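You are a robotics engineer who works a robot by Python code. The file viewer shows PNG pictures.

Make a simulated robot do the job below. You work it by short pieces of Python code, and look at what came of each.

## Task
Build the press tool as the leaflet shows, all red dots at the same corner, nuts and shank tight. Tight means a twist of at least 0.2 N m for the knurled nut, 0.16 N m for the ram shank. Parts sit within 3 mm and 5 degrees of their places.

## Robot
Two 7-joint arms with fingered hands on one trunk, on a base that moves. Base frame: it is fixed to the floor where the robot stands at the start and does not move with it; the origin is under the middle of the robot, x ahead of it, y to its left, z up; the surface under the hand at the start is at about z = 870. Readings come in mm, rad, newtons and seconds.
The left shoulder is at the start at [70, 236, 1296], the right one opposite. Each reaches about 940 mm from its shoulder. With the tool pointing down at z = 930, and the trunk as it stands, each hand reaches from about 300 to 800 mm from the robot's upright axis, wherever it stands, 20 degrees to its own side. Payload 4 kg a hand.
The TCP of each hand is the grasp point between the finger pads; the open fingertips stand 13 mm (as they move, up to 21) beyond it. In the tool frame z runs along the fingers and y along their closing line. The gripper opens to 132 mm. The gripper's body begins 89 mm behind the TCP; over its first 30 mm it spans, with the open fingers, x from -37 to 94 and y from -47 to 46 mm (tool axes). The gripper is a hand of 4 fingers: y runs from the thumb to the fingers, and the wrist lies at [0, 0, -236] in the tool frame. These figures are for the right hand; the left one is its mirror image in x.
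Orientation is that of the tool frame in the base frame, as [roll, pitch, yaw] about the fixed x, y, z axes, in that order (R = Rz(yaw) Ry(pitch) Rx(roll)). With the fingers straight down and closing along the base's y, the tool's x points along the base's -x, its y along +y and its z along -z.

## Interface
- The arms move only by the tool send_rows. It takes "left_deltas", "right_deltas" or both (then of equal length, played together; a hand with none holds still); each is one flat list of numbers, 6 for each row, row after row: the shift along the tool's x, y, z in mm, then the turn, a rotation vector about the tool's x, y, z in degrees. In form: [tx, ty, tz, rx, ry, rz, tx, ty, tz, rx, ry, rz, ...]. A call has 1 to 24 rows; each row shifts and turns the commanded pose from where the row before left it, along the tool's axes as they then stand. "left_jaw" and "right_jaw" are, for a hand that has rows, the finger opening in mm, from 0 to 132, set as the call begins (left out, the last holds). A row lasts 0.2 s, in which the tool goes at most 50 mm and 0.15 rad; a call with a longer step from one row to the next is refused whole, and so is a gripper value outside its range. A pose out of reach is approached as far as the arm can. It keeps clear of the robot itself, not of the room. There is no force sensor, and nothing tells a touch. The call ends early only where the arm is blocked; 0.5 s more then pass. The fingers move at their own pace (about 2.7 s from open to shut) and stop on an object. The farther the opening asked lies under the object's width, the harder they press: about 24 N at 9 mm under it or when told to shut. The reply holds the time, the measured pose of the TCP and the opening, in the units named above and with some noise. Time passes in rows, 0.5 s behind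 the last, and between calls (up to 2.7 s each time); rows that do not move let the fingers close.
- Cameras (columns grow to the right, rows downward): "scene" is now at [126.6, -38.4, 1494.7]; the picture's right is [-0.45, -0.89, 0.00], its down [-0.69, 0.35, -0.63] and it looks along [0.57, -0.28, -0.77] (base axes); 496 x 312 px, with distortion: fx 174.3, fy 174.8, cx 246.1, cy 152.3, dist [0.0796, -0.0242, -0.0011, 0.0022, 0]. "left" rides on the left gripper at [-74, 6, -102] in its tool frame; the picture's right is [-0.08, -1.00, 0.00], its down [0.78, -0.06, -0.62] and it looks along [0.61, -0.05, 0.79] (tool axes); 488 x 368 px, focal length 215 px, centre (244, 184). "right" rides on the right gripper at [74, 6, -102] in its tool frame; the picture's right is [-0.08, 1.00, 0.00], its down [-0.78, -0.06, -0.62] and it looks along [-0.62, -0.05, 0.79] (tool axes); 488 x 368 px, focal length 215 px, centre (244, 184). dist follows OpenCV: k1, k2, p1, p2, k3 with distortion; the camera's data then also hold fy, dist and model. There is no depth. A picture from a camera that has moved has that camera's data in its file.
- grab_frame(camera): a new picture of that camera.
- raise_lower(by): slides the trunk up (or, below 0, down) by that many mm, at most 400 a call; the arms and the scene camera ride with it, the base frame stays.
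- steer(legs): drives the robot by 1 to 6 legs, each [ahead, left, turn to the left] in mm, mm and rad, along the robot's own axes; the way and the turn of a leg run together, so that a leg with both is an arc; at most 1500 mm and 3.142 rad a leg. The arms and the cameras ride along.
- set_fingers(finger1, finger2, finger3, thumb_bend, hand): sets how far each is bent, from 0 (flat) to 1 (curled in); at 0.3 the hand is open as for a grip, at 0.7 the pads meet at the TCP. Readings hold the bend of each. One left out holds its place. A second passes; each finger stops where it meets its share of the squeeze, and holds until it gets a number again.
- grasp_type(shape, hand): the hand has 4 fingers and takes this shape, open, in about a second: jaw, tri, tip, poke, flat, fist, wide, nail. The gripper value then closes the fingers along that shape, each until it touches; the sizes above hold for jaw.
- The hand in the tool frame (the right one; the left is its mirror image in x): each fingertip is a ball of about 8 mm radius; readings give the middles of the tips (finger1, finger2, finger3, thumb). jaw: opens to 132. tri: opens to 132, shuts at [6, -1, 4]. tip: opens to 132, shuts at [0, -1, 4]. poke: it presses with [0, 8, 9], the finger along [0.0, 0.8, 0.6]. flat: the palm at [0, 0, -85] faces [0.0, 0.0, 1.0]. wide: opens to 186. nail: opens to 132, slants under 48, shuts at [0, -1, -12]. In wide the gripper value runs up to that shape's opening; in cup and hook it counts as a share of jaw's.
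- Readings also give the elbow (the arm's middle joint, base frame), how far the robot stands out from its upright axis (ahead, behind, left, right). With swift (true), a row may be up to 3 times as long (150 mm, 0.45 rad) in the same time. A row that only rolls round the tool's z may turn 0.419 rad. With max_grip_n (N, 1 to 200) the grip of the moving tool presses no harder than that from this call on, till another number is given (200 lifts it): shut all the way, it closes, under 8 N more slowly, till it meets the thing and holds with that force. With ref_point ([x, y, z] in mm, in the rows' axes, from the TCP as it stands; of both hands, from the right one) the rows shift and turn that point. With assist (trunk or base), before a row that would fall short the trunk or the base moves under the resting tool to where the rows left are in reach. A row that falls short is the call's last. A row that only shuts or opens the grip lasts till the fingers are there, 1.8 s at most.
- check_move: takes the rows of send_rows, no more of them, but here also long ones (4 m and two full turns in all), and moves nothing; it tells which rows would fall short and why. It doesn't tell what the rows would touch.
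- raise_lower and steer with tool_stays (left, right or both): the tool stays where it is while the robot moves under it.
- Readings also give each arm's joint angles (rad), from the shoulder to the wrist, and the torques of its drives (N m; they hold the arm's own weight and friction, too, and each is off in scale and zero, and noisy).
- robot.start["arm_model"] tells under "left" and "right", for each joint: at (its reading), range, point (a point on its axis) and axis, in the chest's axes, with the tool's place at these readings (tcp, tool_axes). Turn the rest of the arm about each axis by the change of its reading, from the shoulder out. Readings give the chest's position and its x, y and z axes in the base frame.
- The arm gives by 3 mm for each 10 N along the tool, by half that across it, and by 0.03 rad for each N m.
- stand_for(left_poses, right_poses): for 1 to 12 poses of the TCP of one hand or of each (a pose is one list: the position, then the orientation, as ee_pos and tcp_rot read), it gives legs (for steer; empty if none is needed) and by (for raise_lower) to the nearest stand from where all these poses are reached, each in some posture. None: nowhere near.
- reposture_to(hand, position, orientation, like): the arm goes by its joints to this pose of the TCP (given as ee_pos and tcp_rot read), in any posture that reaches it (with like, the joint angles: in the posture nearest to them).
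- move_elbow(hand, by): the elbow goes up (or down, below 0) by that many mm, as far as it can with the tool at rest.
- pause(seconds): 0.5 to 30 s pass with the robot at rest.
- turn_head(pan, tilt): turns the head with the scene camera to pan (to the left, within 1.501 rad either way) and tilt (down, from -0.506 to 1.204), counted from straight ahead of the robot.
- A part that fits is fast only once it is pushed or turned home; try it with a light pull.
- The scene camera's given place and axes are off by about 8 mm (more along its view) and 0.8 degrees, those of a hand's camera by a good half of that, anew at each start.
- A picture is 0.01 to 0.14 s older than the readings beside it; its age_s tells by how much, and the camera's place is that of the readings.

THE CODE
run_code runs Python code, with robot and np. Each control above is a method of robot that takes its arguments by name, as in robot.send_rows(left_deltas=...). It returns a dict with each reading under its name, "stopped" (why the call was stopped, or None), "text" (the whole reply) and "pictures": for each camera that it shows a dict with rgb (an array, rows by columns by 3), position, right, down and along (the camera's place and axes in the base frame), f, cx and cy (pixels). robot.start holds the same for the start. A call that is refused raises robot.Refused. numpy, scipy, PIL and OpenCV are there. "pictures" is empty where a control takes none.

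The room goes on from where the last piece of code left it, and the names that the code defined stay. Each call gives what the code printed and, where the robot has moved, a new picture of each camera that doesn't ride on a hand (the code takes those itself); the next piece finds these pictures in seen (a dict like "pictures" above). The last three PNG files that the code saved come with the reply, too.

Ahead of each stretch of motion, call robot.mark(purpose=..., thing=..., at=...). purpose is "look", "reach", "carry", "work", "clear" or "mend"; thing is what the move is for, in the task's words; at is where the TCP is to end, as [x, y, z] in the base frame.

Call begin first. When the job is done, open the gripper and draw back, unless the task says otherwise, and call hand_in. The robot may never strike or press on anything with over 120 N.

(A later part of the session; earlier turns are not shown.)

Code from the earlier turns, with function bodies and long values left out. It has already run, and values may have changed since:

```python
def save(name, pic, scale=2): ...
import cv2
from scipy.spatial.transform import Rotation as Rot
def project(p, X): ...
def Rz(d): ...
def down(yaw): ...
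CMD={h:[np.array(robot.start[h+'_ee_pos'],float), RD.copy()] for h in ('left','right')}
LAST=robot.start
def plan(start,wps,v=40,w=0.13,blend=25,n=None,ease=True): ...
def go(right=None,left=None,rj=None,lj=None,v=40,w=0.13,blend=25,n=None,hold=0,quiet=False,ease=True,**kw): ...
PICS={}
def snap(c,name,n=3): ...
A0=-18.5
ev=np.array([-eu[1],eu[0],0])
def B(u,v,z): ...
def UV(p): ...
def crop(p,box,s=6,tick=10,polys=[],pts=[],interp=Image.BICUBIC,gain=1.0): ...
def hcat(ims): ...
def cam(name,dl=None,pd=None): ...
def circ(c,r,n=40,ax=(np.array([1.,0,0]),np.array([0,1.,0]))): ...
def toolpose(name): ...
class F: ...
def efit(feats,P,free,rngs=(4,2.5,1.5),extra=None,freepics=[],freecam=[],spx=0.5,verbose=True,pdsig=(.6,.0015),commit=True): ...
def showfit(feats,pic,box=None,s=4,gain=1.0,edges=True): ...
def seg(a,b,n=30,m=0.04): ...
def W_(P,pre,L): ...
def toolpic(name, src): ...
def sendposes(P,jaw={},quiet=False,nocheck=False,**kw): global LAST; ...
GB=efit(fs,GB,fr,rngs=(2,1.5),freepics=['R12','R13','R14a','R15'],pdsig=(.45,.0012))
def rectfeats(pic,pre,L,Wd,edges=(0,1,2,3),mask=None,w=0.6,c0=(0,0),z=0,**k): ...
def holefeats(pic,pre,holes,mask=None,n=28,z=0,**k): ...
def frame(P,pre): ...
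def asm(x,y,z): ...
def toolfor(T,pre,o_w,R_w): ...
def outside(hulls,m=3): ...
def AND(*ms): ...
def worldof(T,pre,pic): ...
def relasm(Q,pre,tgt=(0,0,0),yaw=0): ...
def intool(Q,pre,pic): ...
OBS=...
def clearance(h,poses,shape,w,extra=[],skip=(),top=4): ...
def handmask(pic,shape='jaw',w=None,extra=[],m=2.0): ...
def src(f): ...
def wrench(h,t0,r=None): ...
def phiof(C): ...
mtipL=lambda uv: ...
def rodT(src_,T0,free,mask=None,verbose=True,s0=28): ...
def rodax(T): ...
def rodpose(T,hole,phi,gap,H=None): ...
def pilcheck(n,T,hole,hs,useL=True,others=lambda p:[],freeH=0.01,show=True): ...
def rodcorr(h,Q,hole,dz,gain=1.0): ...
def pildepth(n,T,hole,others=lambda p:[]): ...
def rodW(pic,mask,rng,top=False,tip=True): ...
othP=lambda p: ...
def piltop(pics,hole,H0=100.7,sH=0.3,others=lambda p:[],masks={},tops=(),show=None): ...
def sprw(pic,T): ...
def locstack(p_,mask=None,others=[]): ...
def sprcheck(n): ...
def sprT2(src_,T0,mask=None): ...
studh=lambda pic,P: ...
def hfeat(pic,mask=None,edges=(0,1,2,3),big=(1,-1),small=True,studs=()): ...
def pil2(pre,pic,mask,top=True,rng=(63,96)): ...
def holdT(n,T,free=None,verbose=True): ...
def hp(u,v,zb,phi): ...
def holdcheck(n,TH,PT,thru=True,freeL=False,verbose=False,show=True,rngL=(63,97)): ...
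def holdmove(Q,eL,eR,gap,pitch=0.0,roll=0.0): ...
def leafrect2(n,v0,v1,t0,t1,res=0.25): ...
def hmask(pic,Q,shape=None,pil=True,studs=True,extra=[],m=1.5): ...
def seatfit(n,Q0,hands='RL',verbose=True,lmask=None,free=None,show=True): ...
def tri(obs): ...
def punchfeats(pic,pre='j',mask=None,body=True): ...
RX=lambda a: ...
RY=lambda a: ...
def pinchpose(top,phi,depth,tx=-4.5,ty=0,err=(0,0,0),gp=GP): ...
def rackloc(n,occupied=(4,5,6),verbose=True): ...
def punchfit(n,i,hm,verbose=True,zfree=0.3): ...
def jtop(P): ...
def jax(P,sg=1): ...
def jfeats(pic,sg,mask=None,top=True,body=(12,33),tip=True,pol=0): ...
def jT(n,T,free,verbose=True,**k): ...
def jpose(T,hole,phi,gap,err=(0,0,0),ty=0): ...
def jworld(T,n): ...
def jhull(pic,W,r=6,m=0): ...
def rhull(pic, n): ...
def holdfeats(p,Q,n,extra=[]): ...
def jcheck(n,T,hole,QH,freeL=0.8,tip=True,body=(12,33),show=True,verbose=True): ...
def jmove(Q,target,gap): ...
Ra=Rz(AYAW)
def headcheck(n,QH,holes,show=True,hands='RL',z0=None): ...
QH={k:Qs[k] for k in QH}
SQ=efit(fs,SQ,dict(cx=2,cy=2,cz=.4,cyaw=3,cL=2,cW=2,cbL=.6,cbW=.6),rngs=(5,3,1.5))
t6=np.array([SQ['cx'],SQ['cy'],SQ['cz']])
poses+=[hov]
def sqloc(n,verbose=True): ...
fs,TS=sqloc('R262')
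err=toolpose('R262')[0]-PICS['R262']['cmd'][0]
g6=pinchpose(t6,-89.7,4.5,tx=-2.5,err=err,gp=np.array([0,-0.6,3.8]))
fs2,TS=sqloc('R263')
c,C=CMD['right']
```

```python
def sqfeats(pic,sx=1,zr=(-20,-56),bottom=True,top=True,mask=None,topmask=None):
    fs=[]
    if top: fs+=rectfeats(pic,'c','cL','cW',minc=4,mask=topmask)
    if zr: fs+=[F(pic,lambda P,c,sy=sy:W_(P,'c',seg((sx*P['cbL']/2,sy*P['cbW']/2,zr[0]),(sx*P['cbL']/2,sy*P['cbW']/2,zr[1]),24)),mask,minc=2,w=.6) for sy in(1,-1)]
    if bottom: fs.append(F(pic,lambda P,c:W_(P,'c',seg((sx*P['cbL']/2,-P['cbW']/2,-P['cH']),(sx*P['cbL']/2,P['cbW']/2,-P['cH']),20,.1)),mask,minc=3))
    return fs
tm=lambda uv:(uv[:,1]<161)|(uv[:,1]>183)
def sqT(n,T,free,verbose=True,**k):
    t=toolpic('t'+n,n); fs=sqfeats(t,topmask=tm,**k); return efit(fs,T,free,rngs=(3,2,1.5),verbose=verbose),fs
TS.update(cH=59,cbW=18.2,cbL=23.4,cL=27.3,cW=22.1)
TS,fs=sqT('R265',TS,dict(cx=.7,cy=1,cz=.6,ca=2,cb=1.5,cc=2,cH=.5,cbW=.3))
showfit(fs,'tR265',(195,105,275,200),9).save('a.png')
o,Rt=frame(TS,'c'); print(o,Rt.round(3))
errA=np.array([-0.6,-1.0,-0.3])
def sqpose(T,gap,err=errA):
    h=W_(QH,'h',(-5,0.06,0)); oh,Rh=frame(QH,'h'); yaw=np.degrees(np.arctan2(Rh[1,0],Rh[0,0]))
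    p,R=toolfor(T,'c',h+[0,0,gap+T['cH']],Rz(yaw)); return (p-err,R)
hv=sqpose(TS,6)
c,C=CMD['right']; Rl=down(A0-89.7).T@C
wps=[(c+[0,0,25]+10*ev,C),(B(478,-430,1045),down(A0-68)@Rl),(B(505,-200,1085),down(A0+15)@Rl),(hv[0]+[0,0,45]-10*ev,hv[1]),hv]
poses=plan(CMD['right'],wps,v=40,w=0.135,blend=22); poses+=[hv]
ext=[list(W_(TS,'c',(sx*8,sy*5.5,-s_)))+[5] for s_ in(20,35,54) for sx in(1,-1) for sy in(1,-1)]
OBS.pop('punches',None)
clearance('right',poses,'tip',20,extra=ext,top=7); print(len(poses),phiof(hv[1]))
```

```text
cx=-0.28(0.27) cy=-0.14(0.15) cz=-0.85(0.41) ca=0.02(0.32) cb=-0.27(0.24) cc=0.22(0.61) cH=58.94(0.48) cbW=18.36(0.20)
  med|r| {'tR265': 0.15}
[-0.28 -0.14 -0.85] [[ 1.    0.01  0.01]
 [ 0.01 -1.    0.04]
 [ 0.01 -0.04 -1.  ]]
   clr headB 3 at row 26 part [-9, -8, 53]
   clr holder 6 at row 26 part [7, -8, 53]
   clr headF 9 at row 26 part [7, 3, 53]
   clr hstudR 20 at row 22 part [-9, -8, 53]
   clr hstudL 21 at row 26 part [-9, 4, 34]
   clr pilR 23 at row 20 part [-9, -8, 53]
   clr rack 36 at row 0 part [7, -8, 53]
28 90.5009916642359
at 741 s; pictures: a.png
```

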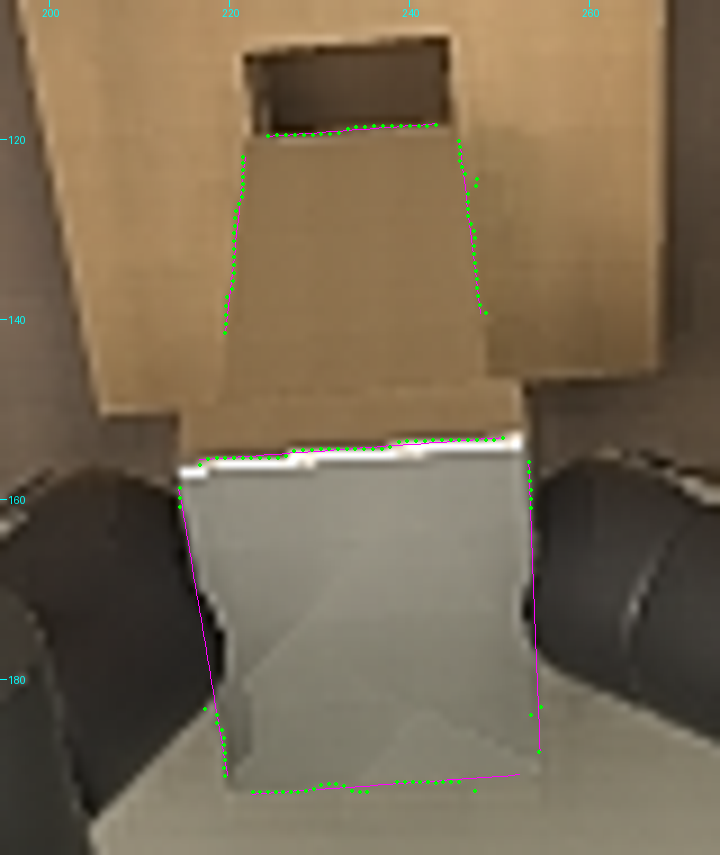

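```python
hv=sqpose(TS,10)
wps=[(c+[0,0,25]+10*ev,C),(B(478,-430,1045),down(A0-68)@Rl),(B(505,-200,1085),down(A0+15)@Rl),(hv[0]+[0,0,42]-10*ev,hv[1]),hv]
poses=plan(CMD['right'],wps,v=40,w=0.135,blend=22); poses+=[hv]
sendposes({'right':poses})
snap('right','R266',6); snap('left','L266',6)
hcat([crop(PICS['R266'],(180,70,300,210),6,gain=1.3),crop(PICS['L266'],(195,230,275,335),8,gain=1.3)]).save('a.png')
```

```text
right t=747.9 pos [ 525.1 -158.1 1045.7] err [ 0.6 -1.  -0.5] roterr [0.05 0.38 0.17] w 18.8 q [ 1.79  0.1  -2.04  1.67 -1.12  0.22 -0.22] tau [17.44, 2.26, 11.56, -0.91, -0.02, -0.02, 0.0]
at 748 s; pictures: scene, a.png
```

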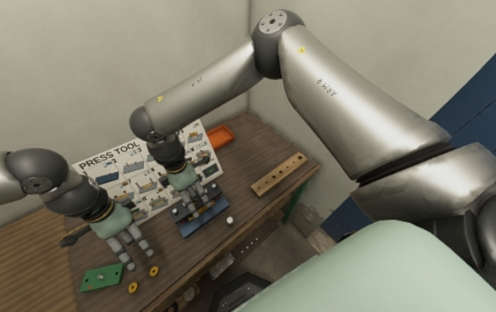

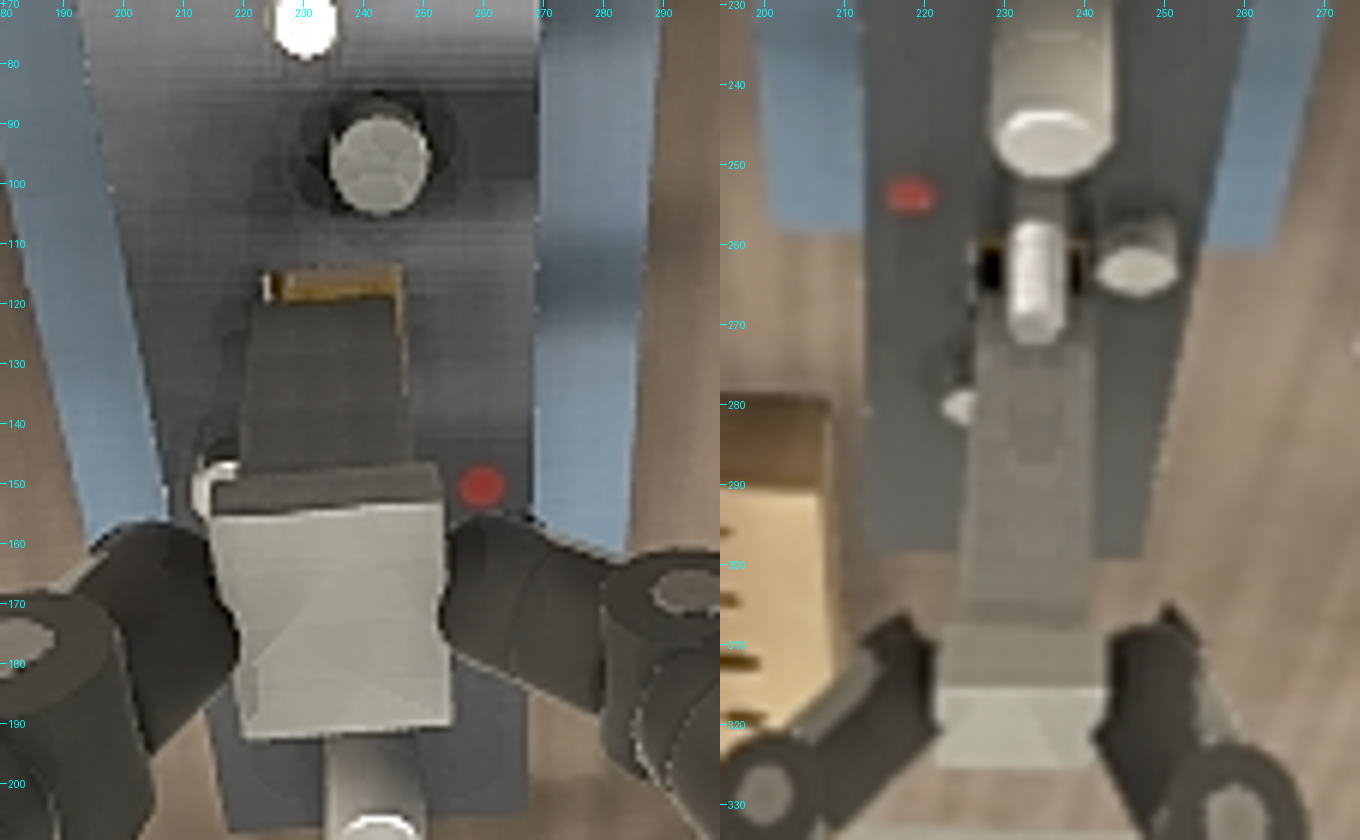

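```python
def headhulls(p,Q): return [cv2.convexHull(project(cam(p),W_(Q,'h',np.vstack([circ((x,y,z),6.3,12) for z in(0,8.3)]))).astype(np.float32)) for x,y in [(22.12,-7.54),(-22.14,16.65)]]
def sqhull(p,Q,H=59): 
    return [cv2.convexHull(project(cam(p),W_(Q,'c',[(sx*L/2,sy*W/2,z) for sx in(1,-1) for sy in(1,-1) for z in zz])).astype(np.float32)) for L,W,zz in((27.3,22.1,(0,-8)),(23.4,18.2,(-8,-H)))]
def sqcheck(n,T,QH,zr=(-20,-56),bottom=True,freeH=.4,show=True,verbose=True,H=59):
    pr,pl='R'+n,'L'+n; Q={**QH,**worldof(T,'c',pr)}
    fs=[]
    for p in(pr,pl):
        fs+=holdfeats(p,Q,n,sqhull(p,Q,H)+headhulls(p,Q))
    fs.append(F(pr,lambda P,c:W_(P,'h',circ((22.12+P['ofx'],-7.54+P['ofy'],8.1),5.8,30)),None,minc=6,w=.7)); Q.update(ofx=.1,ofy=.2)
    Q=efit(fs,Q,{**{'h'+k:.4 for k in 'xyzabc'},'ofx':.3,'ofy':.3},freepics=[pr,pl],pdsig=(2,.003),rngs=(5,3,2,1.5),verbose=verbose)
    Q.update(worldof(T,'c',pr))
    ml=outside(studh(pl,Q)[1:]+headhulls(pl,Q)[1:],1.0)
    fj=sqfeats(pr,1,zr,bottom,topmask=tm)+sqfeats(pl,-1,zr,bottom,mask=ml,top=False)+rectfeats(pl,'c','cL','cW',edges=(1,3),minc=4)
    Q=efit(fj,Q,dict(cx=.8,cy=.8,cz=.8,ca=1.5,cb=1.5,cc=1.5,cH=freeH),rngs=(3,2,1.5),verbose=verbose)
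    oh,Rh=frame(Q,'h'); h_=W_(Q,'h',(-5,0.06,0)); o,Rc=frame(Q,'c'); tp=W_(Q,'c',(0,0,-Q['cH']))
    print('holder',[x.round(2) for x in relasm(Q,'h')],'\ntip-hole',(Rh.T@(tp-h_)).round(2),'top-hole',(Rh.T@(o-h_)).round(2),'rot',np.degrees(Rot.from_matrix(Rh.T@Rc).as_rotvec()).round(2),'H',round(Q['cH'],1))
    if show: hcat([showfit(fs+fj,pr,(195,90,285,200),7,gain=1.3),showfit(fs+fj,pl,(205,245,265,335),9,gain=1.3)]).save('a.png')
    return Q,h_
TS2,_=sqT('R266',TS,dict(cx=.5,cy=1,cz=.4,ca=2,cb=1.5,cc=2))
Qc,h_=sqcheck('266',TS2,QH)
```

```text
cx=-0.35(0.20) cy=-0.13(0.14) cz=-0.82(0.30) ca=0.31(0.33) cb=-0.30(0.17) cc=0.13(0.58)
  med|r| {'tR266': 0.17}
hx=522.43(0.21) hy=-162.73(0.32) hz=977.76(0.29) ha=-0.13(0.20) hb=0.06(0.33) hc=0.04(0.13) ofx=0.20(0.18) ofy=0.26(0.17)
  R266 [-0.45  0.64  1.01] [0.   0.02 0.09]
  L266 [-0.31  1.36  0.7 ] [ 0.06 -0.02  0.07]
  med|r| {'L266': 0.2, 'R266': 0.14}
cx=525.31(0.14) cy=-158.14(0.12) cz=1045.68(0.14) ca=-0.20(0.20) cb=0.12(0.26) cc=0.07(0.41) cH=58.70(0.32)
  med|r| {'L266': 0.15, 'R266': 0.18}
holder [array([ 0.34, -0.12, 74.01]), array([-0.21,  0.02, -0.21])] 
tip-hole [-0.07  1.12  9.22] top-hole [-0.29  0.95 67.92] rot [ 0.16 -0.21  0.46] H 58.7
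at 748 s; pictures: a.png
```

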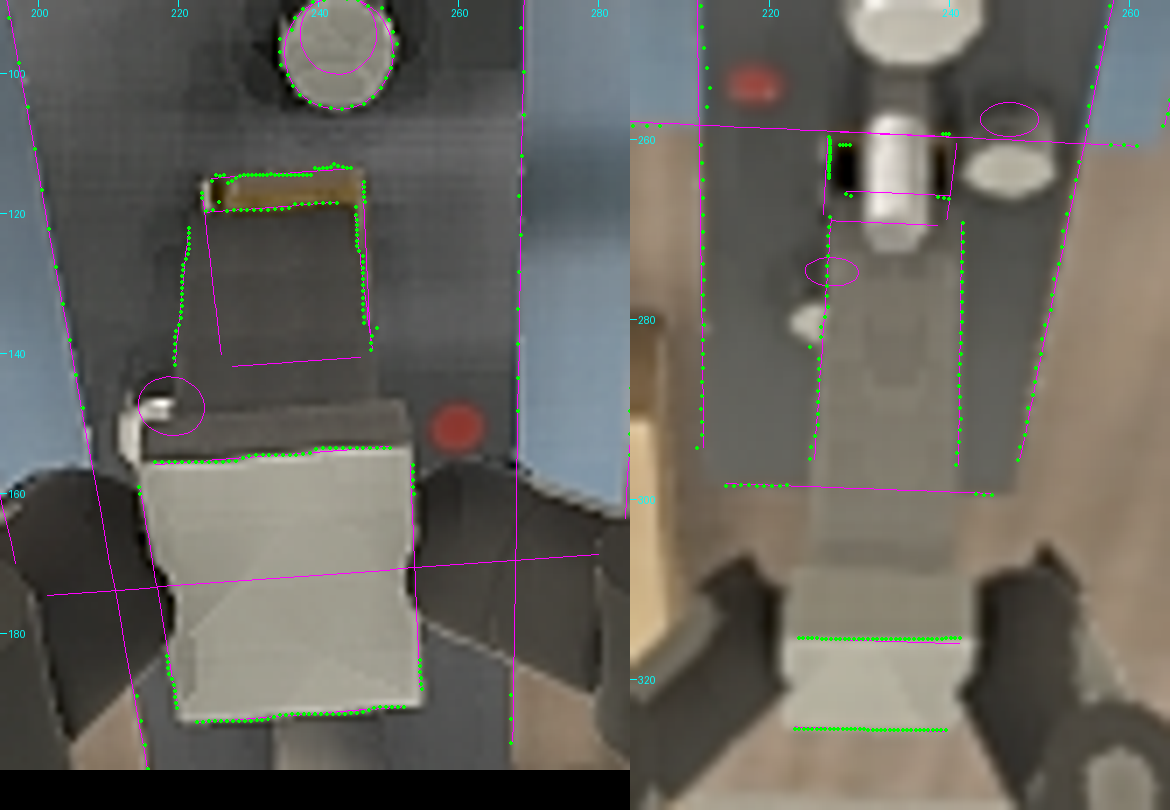

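```python
def sqmove(Q,h_,gap,rot=True,off=(0,0)):
    c,C=CMD['right']; oh,Rh=frame(Q,'h'); o,Rc=frame(Q,'c'); tp=W_(Q,'c',(0,0,-Q['cH']))
    yaw=np.degrees(np.arctan2(Rh[1,0],Rh[0,0])); dR=Rz(yaw)@Rc.T if rot else np.eye(3)
    return (h_+Ra@np.array([off[0],off[1],gap])+dR@(c-tp),dR@C)
TS2['cH']=58.8
go(right=[sqmove(Qc,h_,1.8)],v=3,hold=1)
snap('right','R267',6); snap('left','L267',6)
Qc,h_=sqcheck('267',TS2,QH,freeH=.2)
t0j=np.array(LAST['right_joint torques'])
```

```text
right t=748.7 pos [ 522.6 -157.6 1038.4] err [-0.7 -0.7 -0.4] roterr [-0.12  0.49  0.62] w 18.8 q [ 1.78  0.1  -2.05  1.67 -1.11  0.21 -0.22] tau [17.94, 1.28, 11.46, -1.05, -0.02, 0.02, 0.02]
hx=522.44(0.21) hy=-162.66(0.32) hz=977.67(0.30) ha=-0.09(0.21) hb=0.02(0.33) hc=0.09(0.13) ofx=0.13(0.17) ofy=0.26(0.17)
  R267 [ 0.53 -0.31  0.28] [-0.01 -0.04  0.04]
  L267 [-0.26  1.29  0.57] [0.06 0.01 0.08]
  med|r| {'L267': 0.17, 'R267': 0.16}
cx=523.35(0.15) cy=-157.36(0.12) cz=1038.80(0.15) ca=-0.29(0.18) cb=0.20(0.29) cc=0.01(0.43) cH=58.84(0.19)
  med|r| {'L267': 0.15, 'R267': 0.19}
holder [array([ 0.27, -0.13, 73.92]), array([-0.18,  0.06, -0.16])] 
tip-hole [ 0.02 -1.01  2.28] top-hole [-0.38 -1.09 61.12] rot [ 0.07 -0.38  0.36] H 58.8
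at 749 s; pictures: scene, a.png
```

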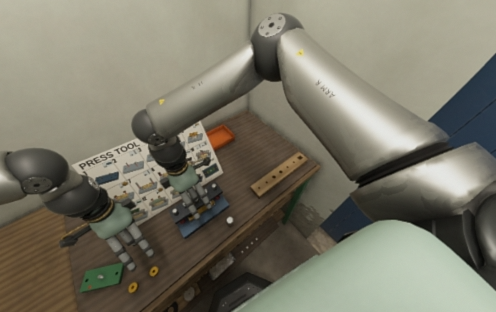

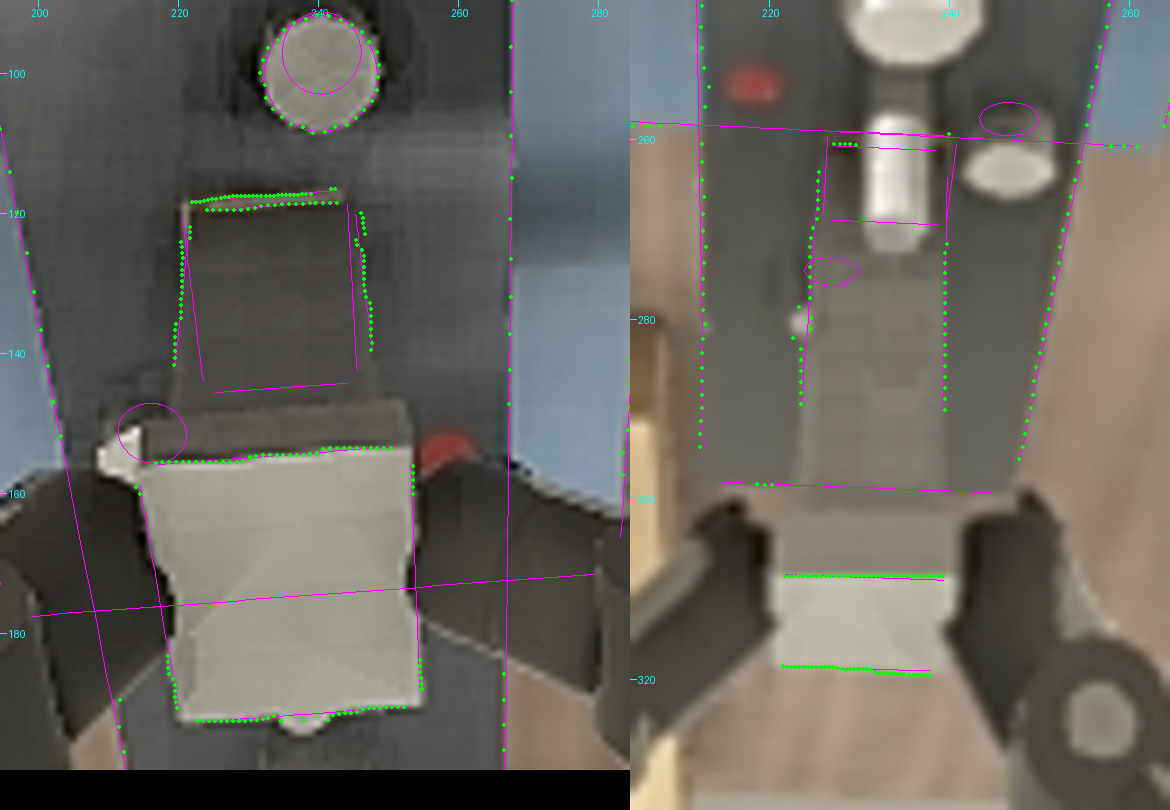

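```python
c,C=CMD['right']
p1=c+Ra@np.array([0,0.9,-1.0])
sendposes({'right':[(p1,C),(p1,C)]})
snap('right','R268',6); snap('left','L268',6)
Qc,h_=sqcheck('268',TS2,QH,freeH=.1,verbose=False)
```

```text
right t=749.2 pos [ 522.9 -159.3 1036.8] err [-1.3 -2.1 -1. ] roterr [-0.12  0.49  0.62] w 18.8 q [ 1.78  0.1  -2.05  1.67 -1.11  0.21 -0.22] tau [17.47, 1.16, 11.33, -1.16, -0.01, 0.01, -0.02]
holder [array([ 0.25, -0.19, 73.96]), array([-0.14,  0.07, -0.23])] 
tip-hole [ 0.34 -0.33  1.08] top-hole [ 0.35 -0.35 59.87] rot [0.03 0.01 0.52] H 58.8
at 749 s; pictures: scene, a.png
```

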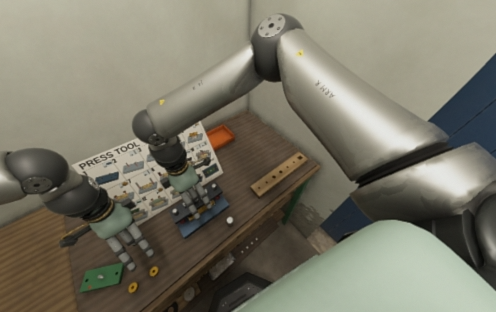

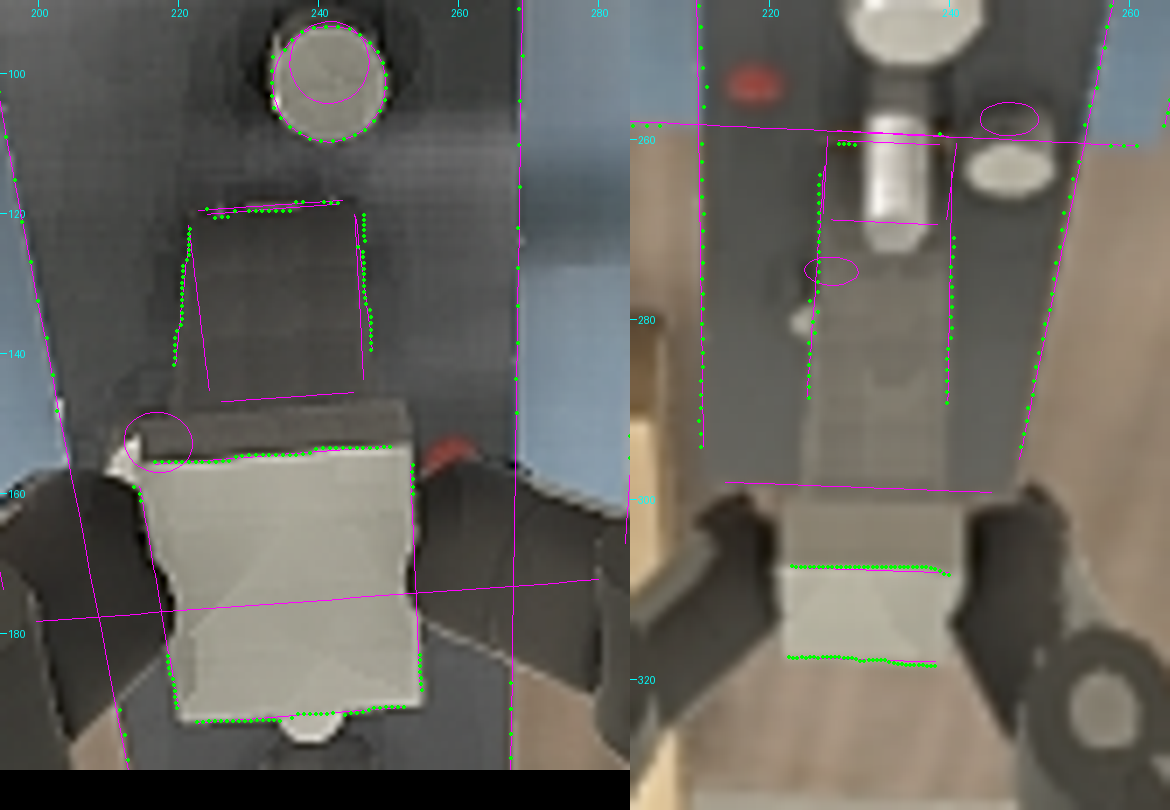

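```python
c,C=CMD['right']; t0j=np.array(LAST['right_joint torques']); C2=Rz(-0.35)@C
p1=c+Ra@np.array([-0.3,0.4,0])
sendposes({'right':[(p1+[0,0,-.4],C2),(p1+[0,0,-1.5],C2),(p1+[0,0,-3.2],C2),(p1+[0,0,-3.2],C2)]})
print('wrench',wrench('right',t0j).round(1))
snap('right','R269',6); snap('left','L269',6)
Qc,h_=sqcheck('269',TS2,QH,freeH=.01,verbose=False,bottom=False,zr=(-20,-50),H=56)
```

```text
right t=750.2 pos [ 524.  -158.4 1035. ] err [-0.6 -1.3  0.4] roterr [0.05 0.43 0.4 ] w 18.8 q [ 1.77  0.09 -2.05  1.66 -1.11  0.21 -0.22] tau [17.27, 0.99, 11.08, -0.99, 0.03, -0.04, 0.01]
wrench [-0.1  0.1 -0.6]
holder [array([ 0.3 , -0.14, 73.92]), array([-0.15,  0.1 , -0.15])] 
tip-hole [ 0.37  0.13 -1.65] top-hole [-0.15  0.32 57.14] rot [-0.18 -0.5  -0.01] H 58.8
at 750 s; pictures: scene, a.png
```

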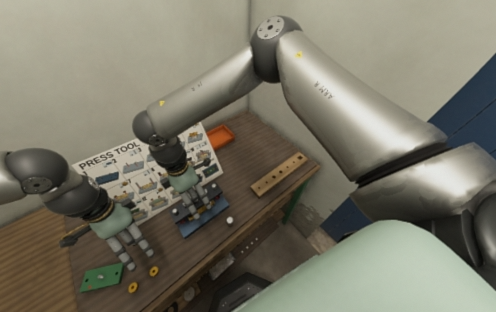

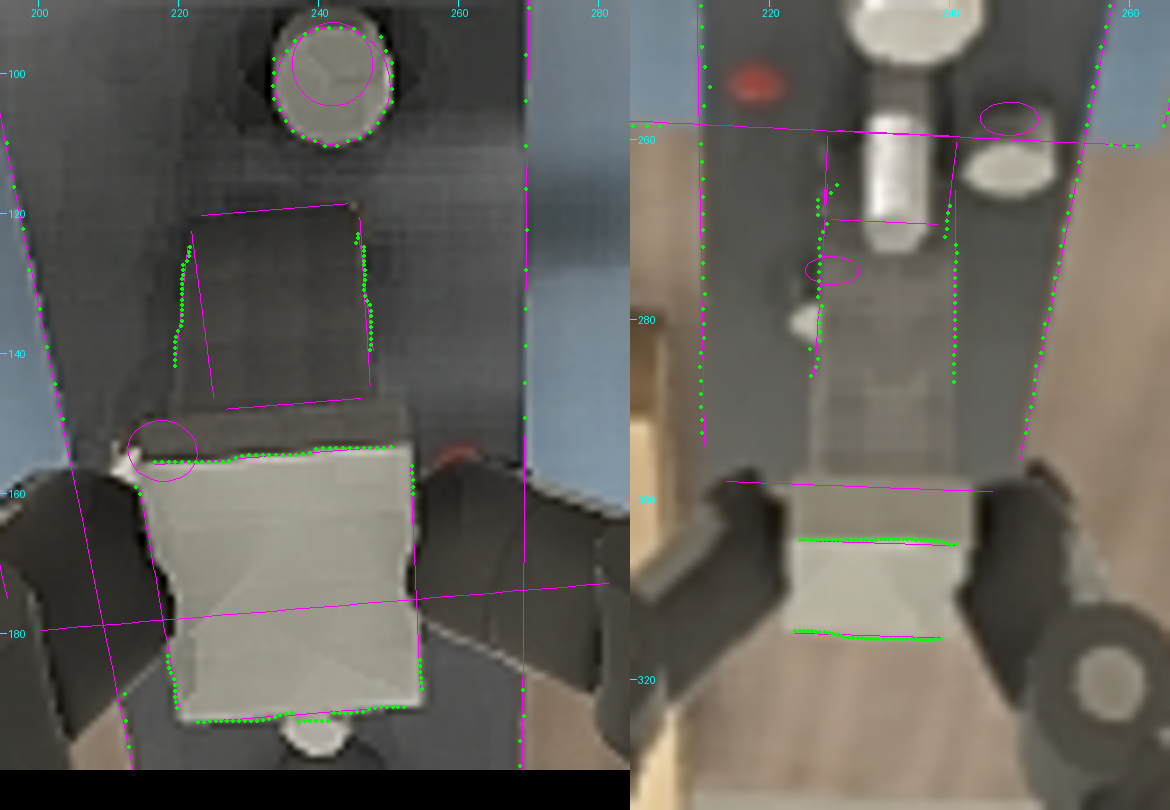

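```python
c,C=CMD['right']
go(right=[(c+[0,0,-8],C)],v=3,quiet=True)
w=wrench('right',t0j); print('wrench',w.round(1))
if np.linalg.norm(w)<4:
    go(right=[(c+Ra@np.array([0.1,-0.2,-39.0]),C)],v=5)
    print('wrench',wrench('right',t0j).round(1))
snap('right','R270',6); snap('left','L270',6)
Qc,h_=sqcheck('270',TS2,QH,freeH=.01,verbose=False,bottom=False,zr=None,H=20)
```

```text
wrench [ 0.1 -0.   0.1]
right t=753.0 pos [ 523.7 -159.3  994.7] err [-0.7 -2.2 -0.9] roterr [-0.04  0.34  0.52] w 18.8 q [ 1.7   0.07 -2.09  1.61 -1.07  0.15 -0.24] tau [18.31, 0.94, 11.59, -0.64, -0.08, 0.03, 0.01]
wrench [-1.1  0.1  2.7]
holder [array([ 0.32, -0.02, 74.08]), array([-0.11,  0.03, -0.08])] 
tip-hole [  0.28   0.34 -41.06] top-hole [ 0.21  0.23 17.74] rot [ 0.11 -0.07 -0.23] H 58.8
at 753 s; pictures: scene, a.png
```

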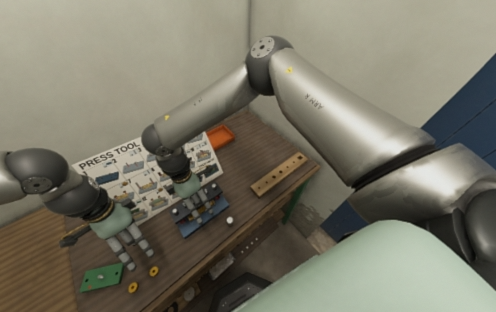

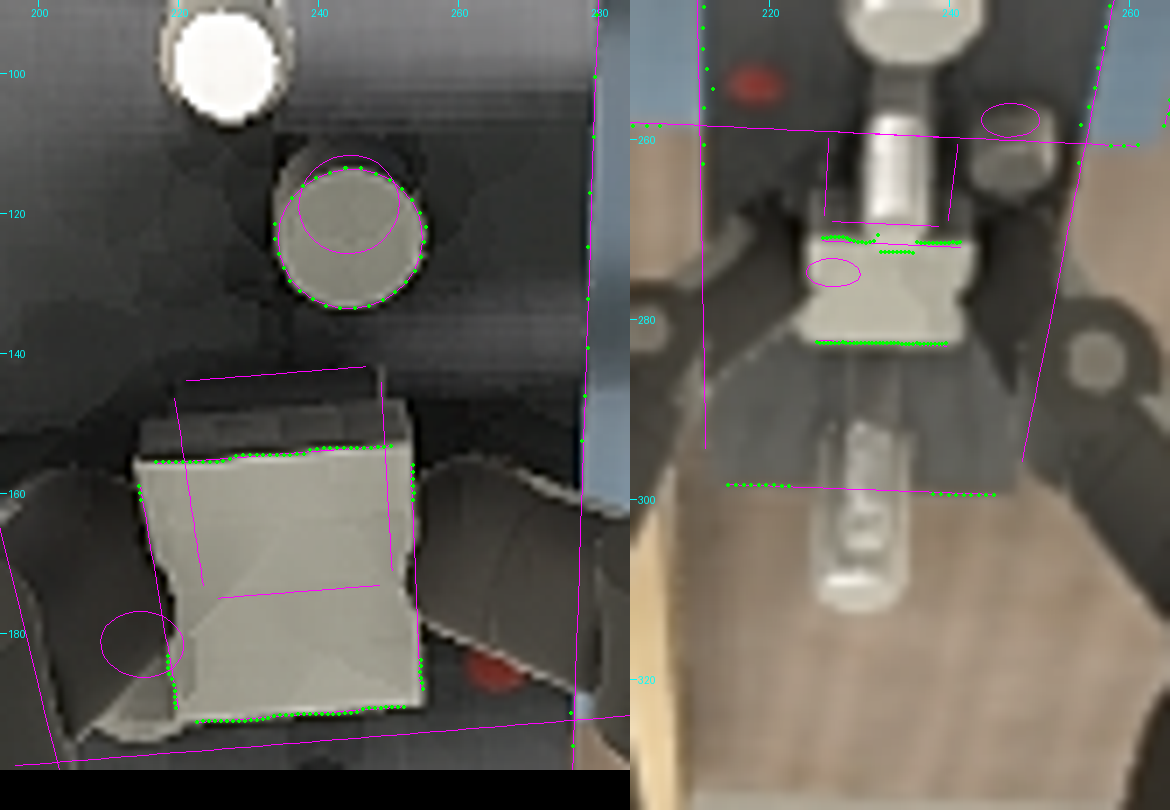

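```python
c,C=CMD['right']; t0j=np.array(LAST['right_joint torques'])
p1=c+Ra@np.array([-0.5,-0.3,0])
sendposes({'right':[(p1+[0,0,-1],C),(p1+[0,0,-2.8],C),(p1+[0,0,-4.8],C),(p1+[0,0,-4.8],C)]})
print('wrench',wrench('right',t0j).round(1))
snap('right','R271',6); snap('left','L271',6)
Qc,h_=sqcheck('271',TS2,QH,freeH=.01,verbose=False,bottom=False,zr=None,H=15)
```

```text
right t=754.1 pos [ 524.  -158.4  991.3] err [-0.3 -1.9  0.5] roterr [-0.15  0.2   0.46] w 19.0 q [ 1.69  0.07 -2.09  1.61 -1.07  0.15 -0.24] tau [15.66, -0.14, 9.43, -0.49, 0.17, 0.03, -0.04]
wrench [ 0.6  0.5 -7.7]
holder [array([ 0.32,  0.19, 74.02]), array([-0.2 ,  0.02, -0.11])] 
tip-hole [ -0.18   0.56 -43.13] top-hole [-0.22  0.2  15.67] rot [ 0.35 -0.04 -0.05] H 58.8
at 754 s; pictures: scene, a.png
```

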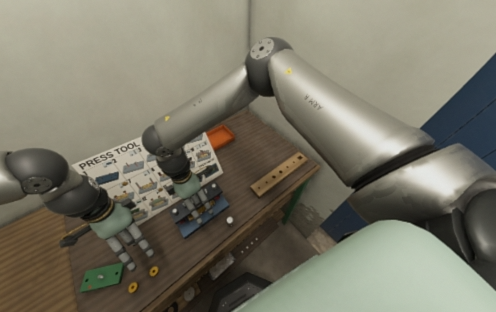

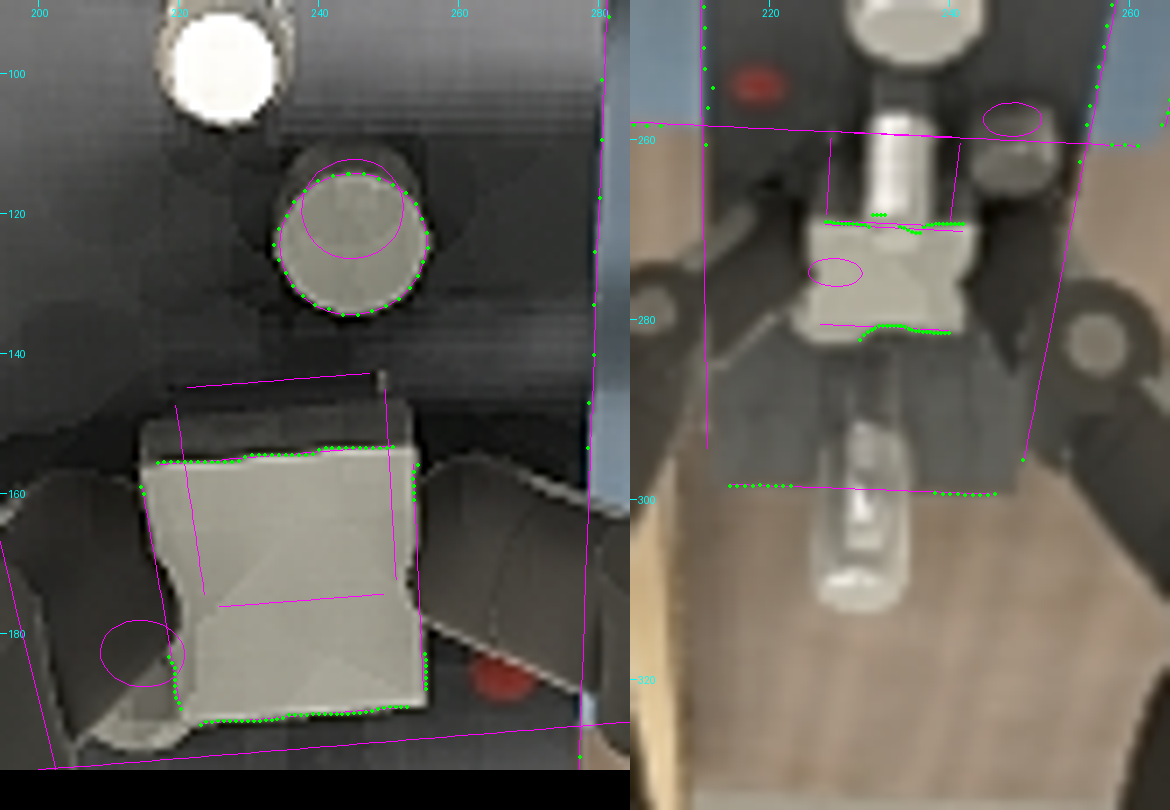

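```python
c,C=CMD['right']
robot.mark(purpose='carry',thing='square punch',at=[float(x) for x in c+Ra@np.array([-0.2,-0.7,0])])
p1=c+Ra@np.array([-0.2,-0.7,0])
sendposes({'right':[(c+[0,0,2.2],C),(p1+[0,0,2.2],C),(p1+[0,0,1.0],C),(p1+[0,0,-0.3],C),(p1+[0,0,-0.3],C)]})
print('wrench',wrench('right',t0j).round(1))
snap('right','R272',6); snap('left','L272',6)
Qc,h_=sqcheck('272',TS2,QH,freeH=.01,verbose=False,bottom=False,zr=None,H=15)
```

```text
right t=755.2 pos [ 523.9 -157.5  992.1] err [ 0.2 -1.4  1.6] roterr [-0.1   0.18  0.4 ] w 19.0 q [ 1.69  0.07 -2.09  1.61 -1.07  0.14 -0.24] tau [15.65, 0.66, 9.48, 0.23, 0.17, 0.17, 0.02]
wrench [-1.   0.1 -6.2]
holder [array([ 0.23,  0.06, 74.07]), array([-0.16,  0.02, -0.05])] 
tip-hole [  0.36   0.41 -43.35] top-hole [-0.71 -0.55 15.44] rot [ 0.93 -1.05  0.21] H 58.8
at 755 s; pictures: scene, a.png
```

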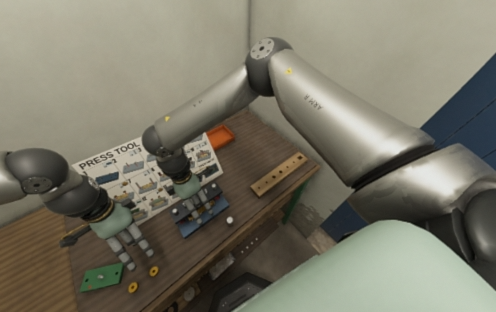

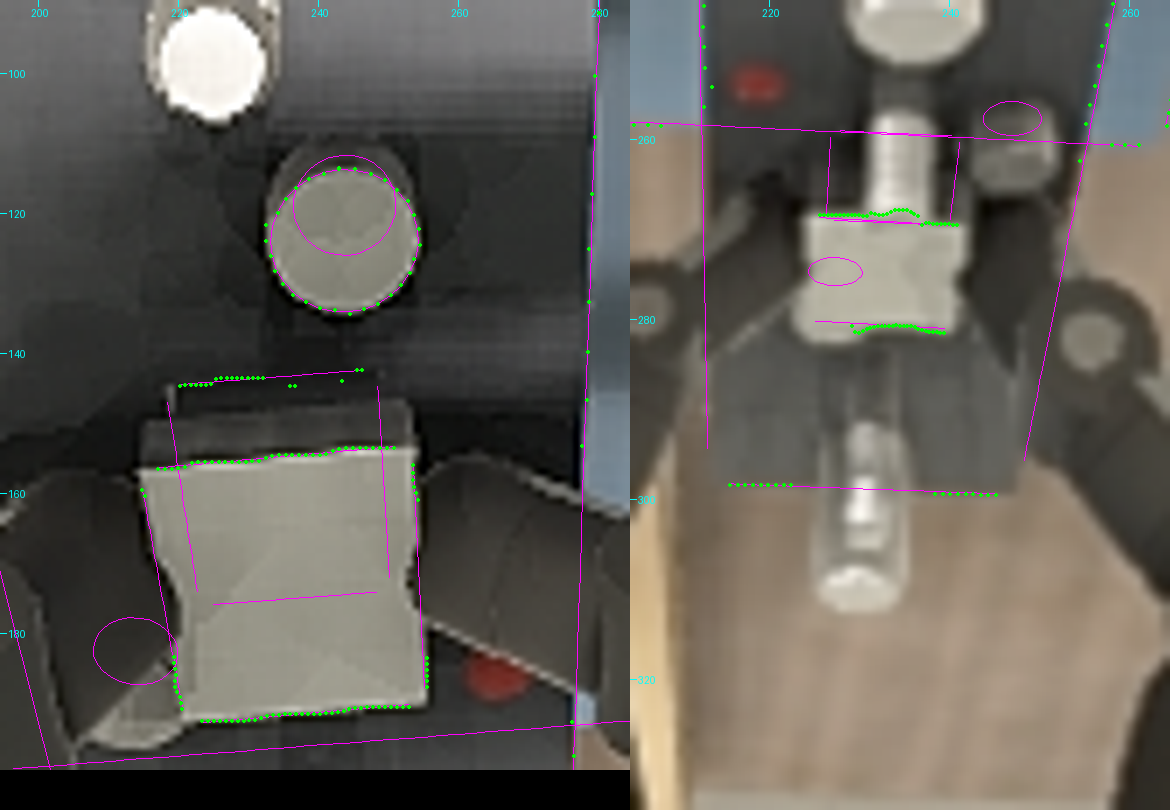

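```python
c,C=CMD['right']; piv=h_+[0,0,-7]
def rocked(c,C,d,dz=0,piv=None):
    dR=Rot.from_rotvec(Ra@np.array([d[1]/37,-d[0]/37,0])).as_matrix(); return (piv+dR@(c-piv)+[0,0,dz],dR@C)
# upright and centred: turn about the pinch point, shift the head to the hole's axis
dR=Rot.from_rotvec(Ra@np.radians([-0.65,0.7,0])).as_matrix()
cn=c+Ra@np.array([0.7,0.5,0]); Cn=dR@C
d0=np.array([-0.5,-0.05])
P_=[(c+[0,0,3.8],C),rocked(cn,Cn,d0,3.8,piv),rocked(cn,Cn,d0,2.6,piv),rocked(cn,Cn,d0,1.3,piv)]
robot.mark(purpose='work',thing='square punch',at=[float(x) for x in cn])
sendposes({'right':P_+[P_[-1]]})
print('wrench',wrench('right',t0j).round(1))
snap('right','R273',6); snap('left','L273',6)
Qc,h_=sqcheck('273',TS2,QH,freeH=.01,verbose=False,bottom=False,zr=None,H=15)
```

```text
right t=756.3 pos [ 523.3 -158.2  994. ] err [-0.6 -1.   2.2] roterr [ 0.03 -0.22  0.23] w 19.0 q [ 1.69  0.1  -2.09  1.62 -1.05  0.15 -0.26] tau [15.79, 0.23, 9.71, 0.08, 0.11, 0.19, -0.03]
wrench [-0.7  0.6 -5.9]
holder [array([ 0.25, -0.14, 74.05]), array([-0.22,  0.07, -0.06])] 
tip-hole [ -1.06  -0.06 -42.91] top-hole [-0.25 -0.39 15.89] rot [0.32 0.8  0.11] H 58.8
at 756 s; pictures: scene, a.png
```

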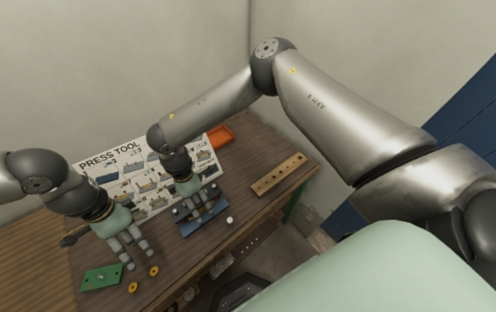

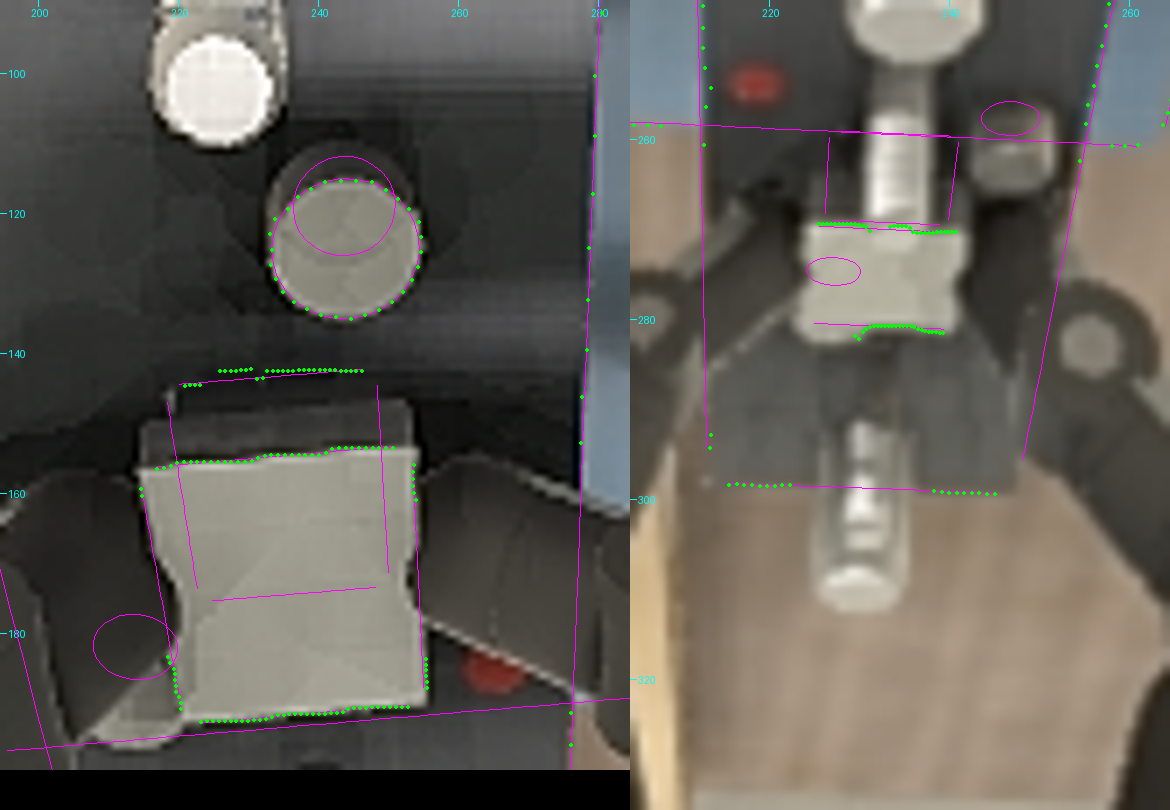

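```python
P_=[]
for k in range(1,13):
    r_=0.45+0.07*k; a_=np.radians(-90+60*k)
    P_.append(rocked(cn,Cn,d0+r_*np.array([np.cos(a_),np.sin(a_)]),1.2,piv))
P_+=[rocked(cn,Cn,d0,1.0,piv)]
sendposes({'right':P_})
print('wrench',wrench('right',t0j).round(1))
snap('right','R274',6); snap('left','L274',6)
Qc,h_=sqcheck('274',TS2,QH,freeH=.01,verbose=False,bottom=False,zr=None,H=15)
```

```text
right t=759.3 pos [ 523.4 -158.4  993.9] err [-0.5 -1.2  2.4] roterr [-0.09  0.13  0.41] w 19.0 q [ 1.69  0.1  -2.08  1.61 -1.06  0.15 -0.26] tau [15.35, -0.17, 9.48, -0.58, -0.05, 0.25, -0.02]
wrench [ 0.3  0.7 -7.9]
holder [array([ 0.26, -0.13, 74.  ]), array([-0.12, -0.02, -0.05])] 
tip-hole [ -0.34  -0.19 -43.13] top-hole [ 0.31 -0.5  15.67] rot [ 0.3   0.63 -0.28] H 58.8
at 759 s; pictures: scene, a.png
```

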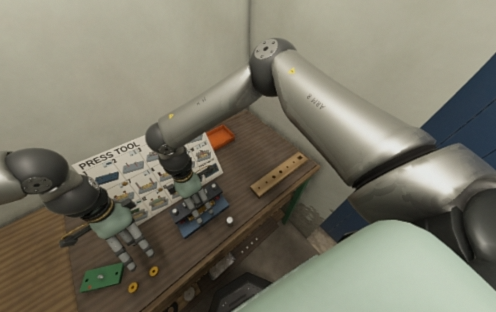

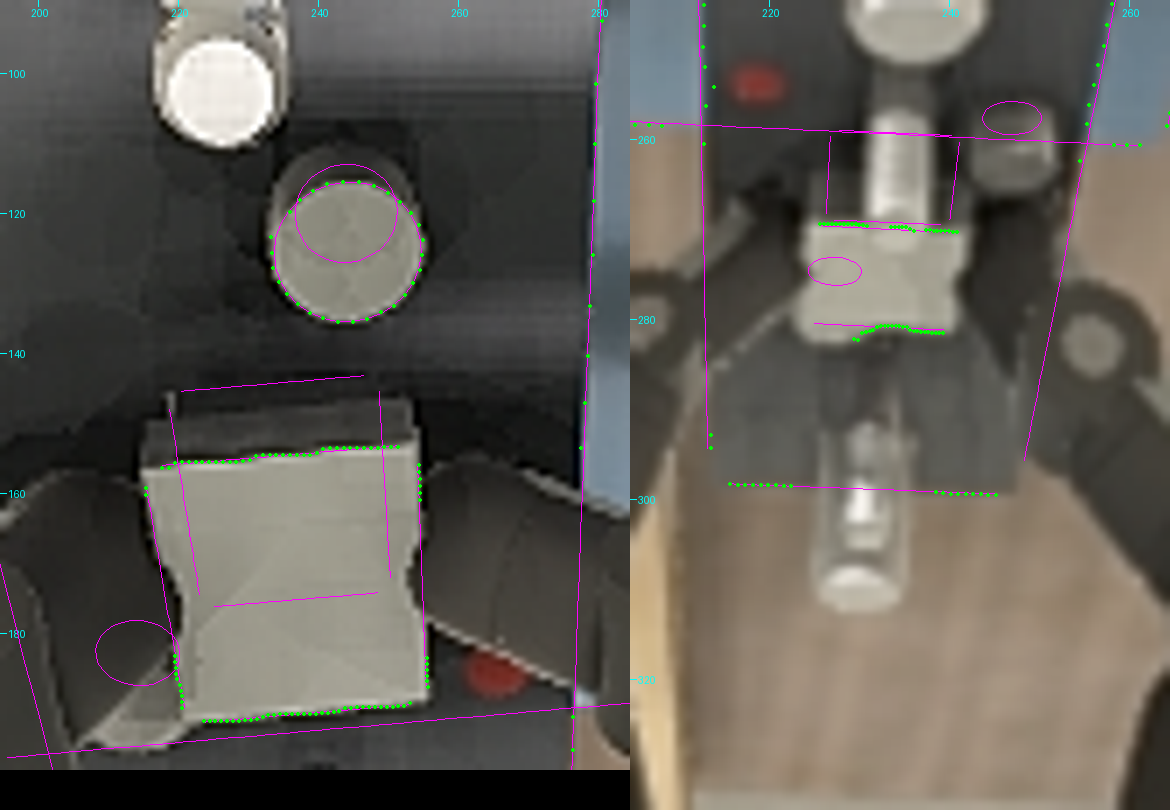

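```python
Tn=intool(Qc,'c','R274'); print('top in tool',frame(Tn,'c')[0]); p,R=toolpose('R274')
ft=np.array(LAST['right_fingertips']); print('tips over holder',[(Ra.T@(p+R@ft[i]-h_)).round(1) for i in(1,3)])
c,C=CMD['right']
robot.mark(purpose='clear',thing='square punch',at=[float(x) for x in c+[0,0,6]])
sendposes({'right':[(c+[0,0,2.0],C)]},quiet=True)
c,C=CMD['right']
sendposes({'right':[(c,C)]*2+[(c+[0,0,1.5],C)]},{'right':30})
snap('right','R275',6); snap('left','L275',6)
hcat([crop(PICS['R274'],(195,120,285,215),4,gain=1.4),crop(PICS['R275'],(195,120,285,215),4,gain=1.4),crop(PICS['L274'],(210,240,270,300),5,gain=1.4),crop(PICS['L275'],(210,240,270,300),5,gain=1.4)]).save('a.png')
```

```text
top in tool [-0.58  0.41 -0.45]
tips over holder [array([  0.8, -17.1,  11.6]), array([ 0.2, 17.2, 11.6])]
right t=761.6 pos [ 523.  -159.   993.9] err [-0.9 -1.8 -1.1] roterr [-0.    0.22  0.35] w 31.9 q [ 1.69  0.1  -2.08  1.61 -1.06  0.16 -0.26] tau [17.41, 1.37, 10.84, -0.27, -0.06, 0.01, 0.02]
at 762 s; pictures: scene, a.png
```

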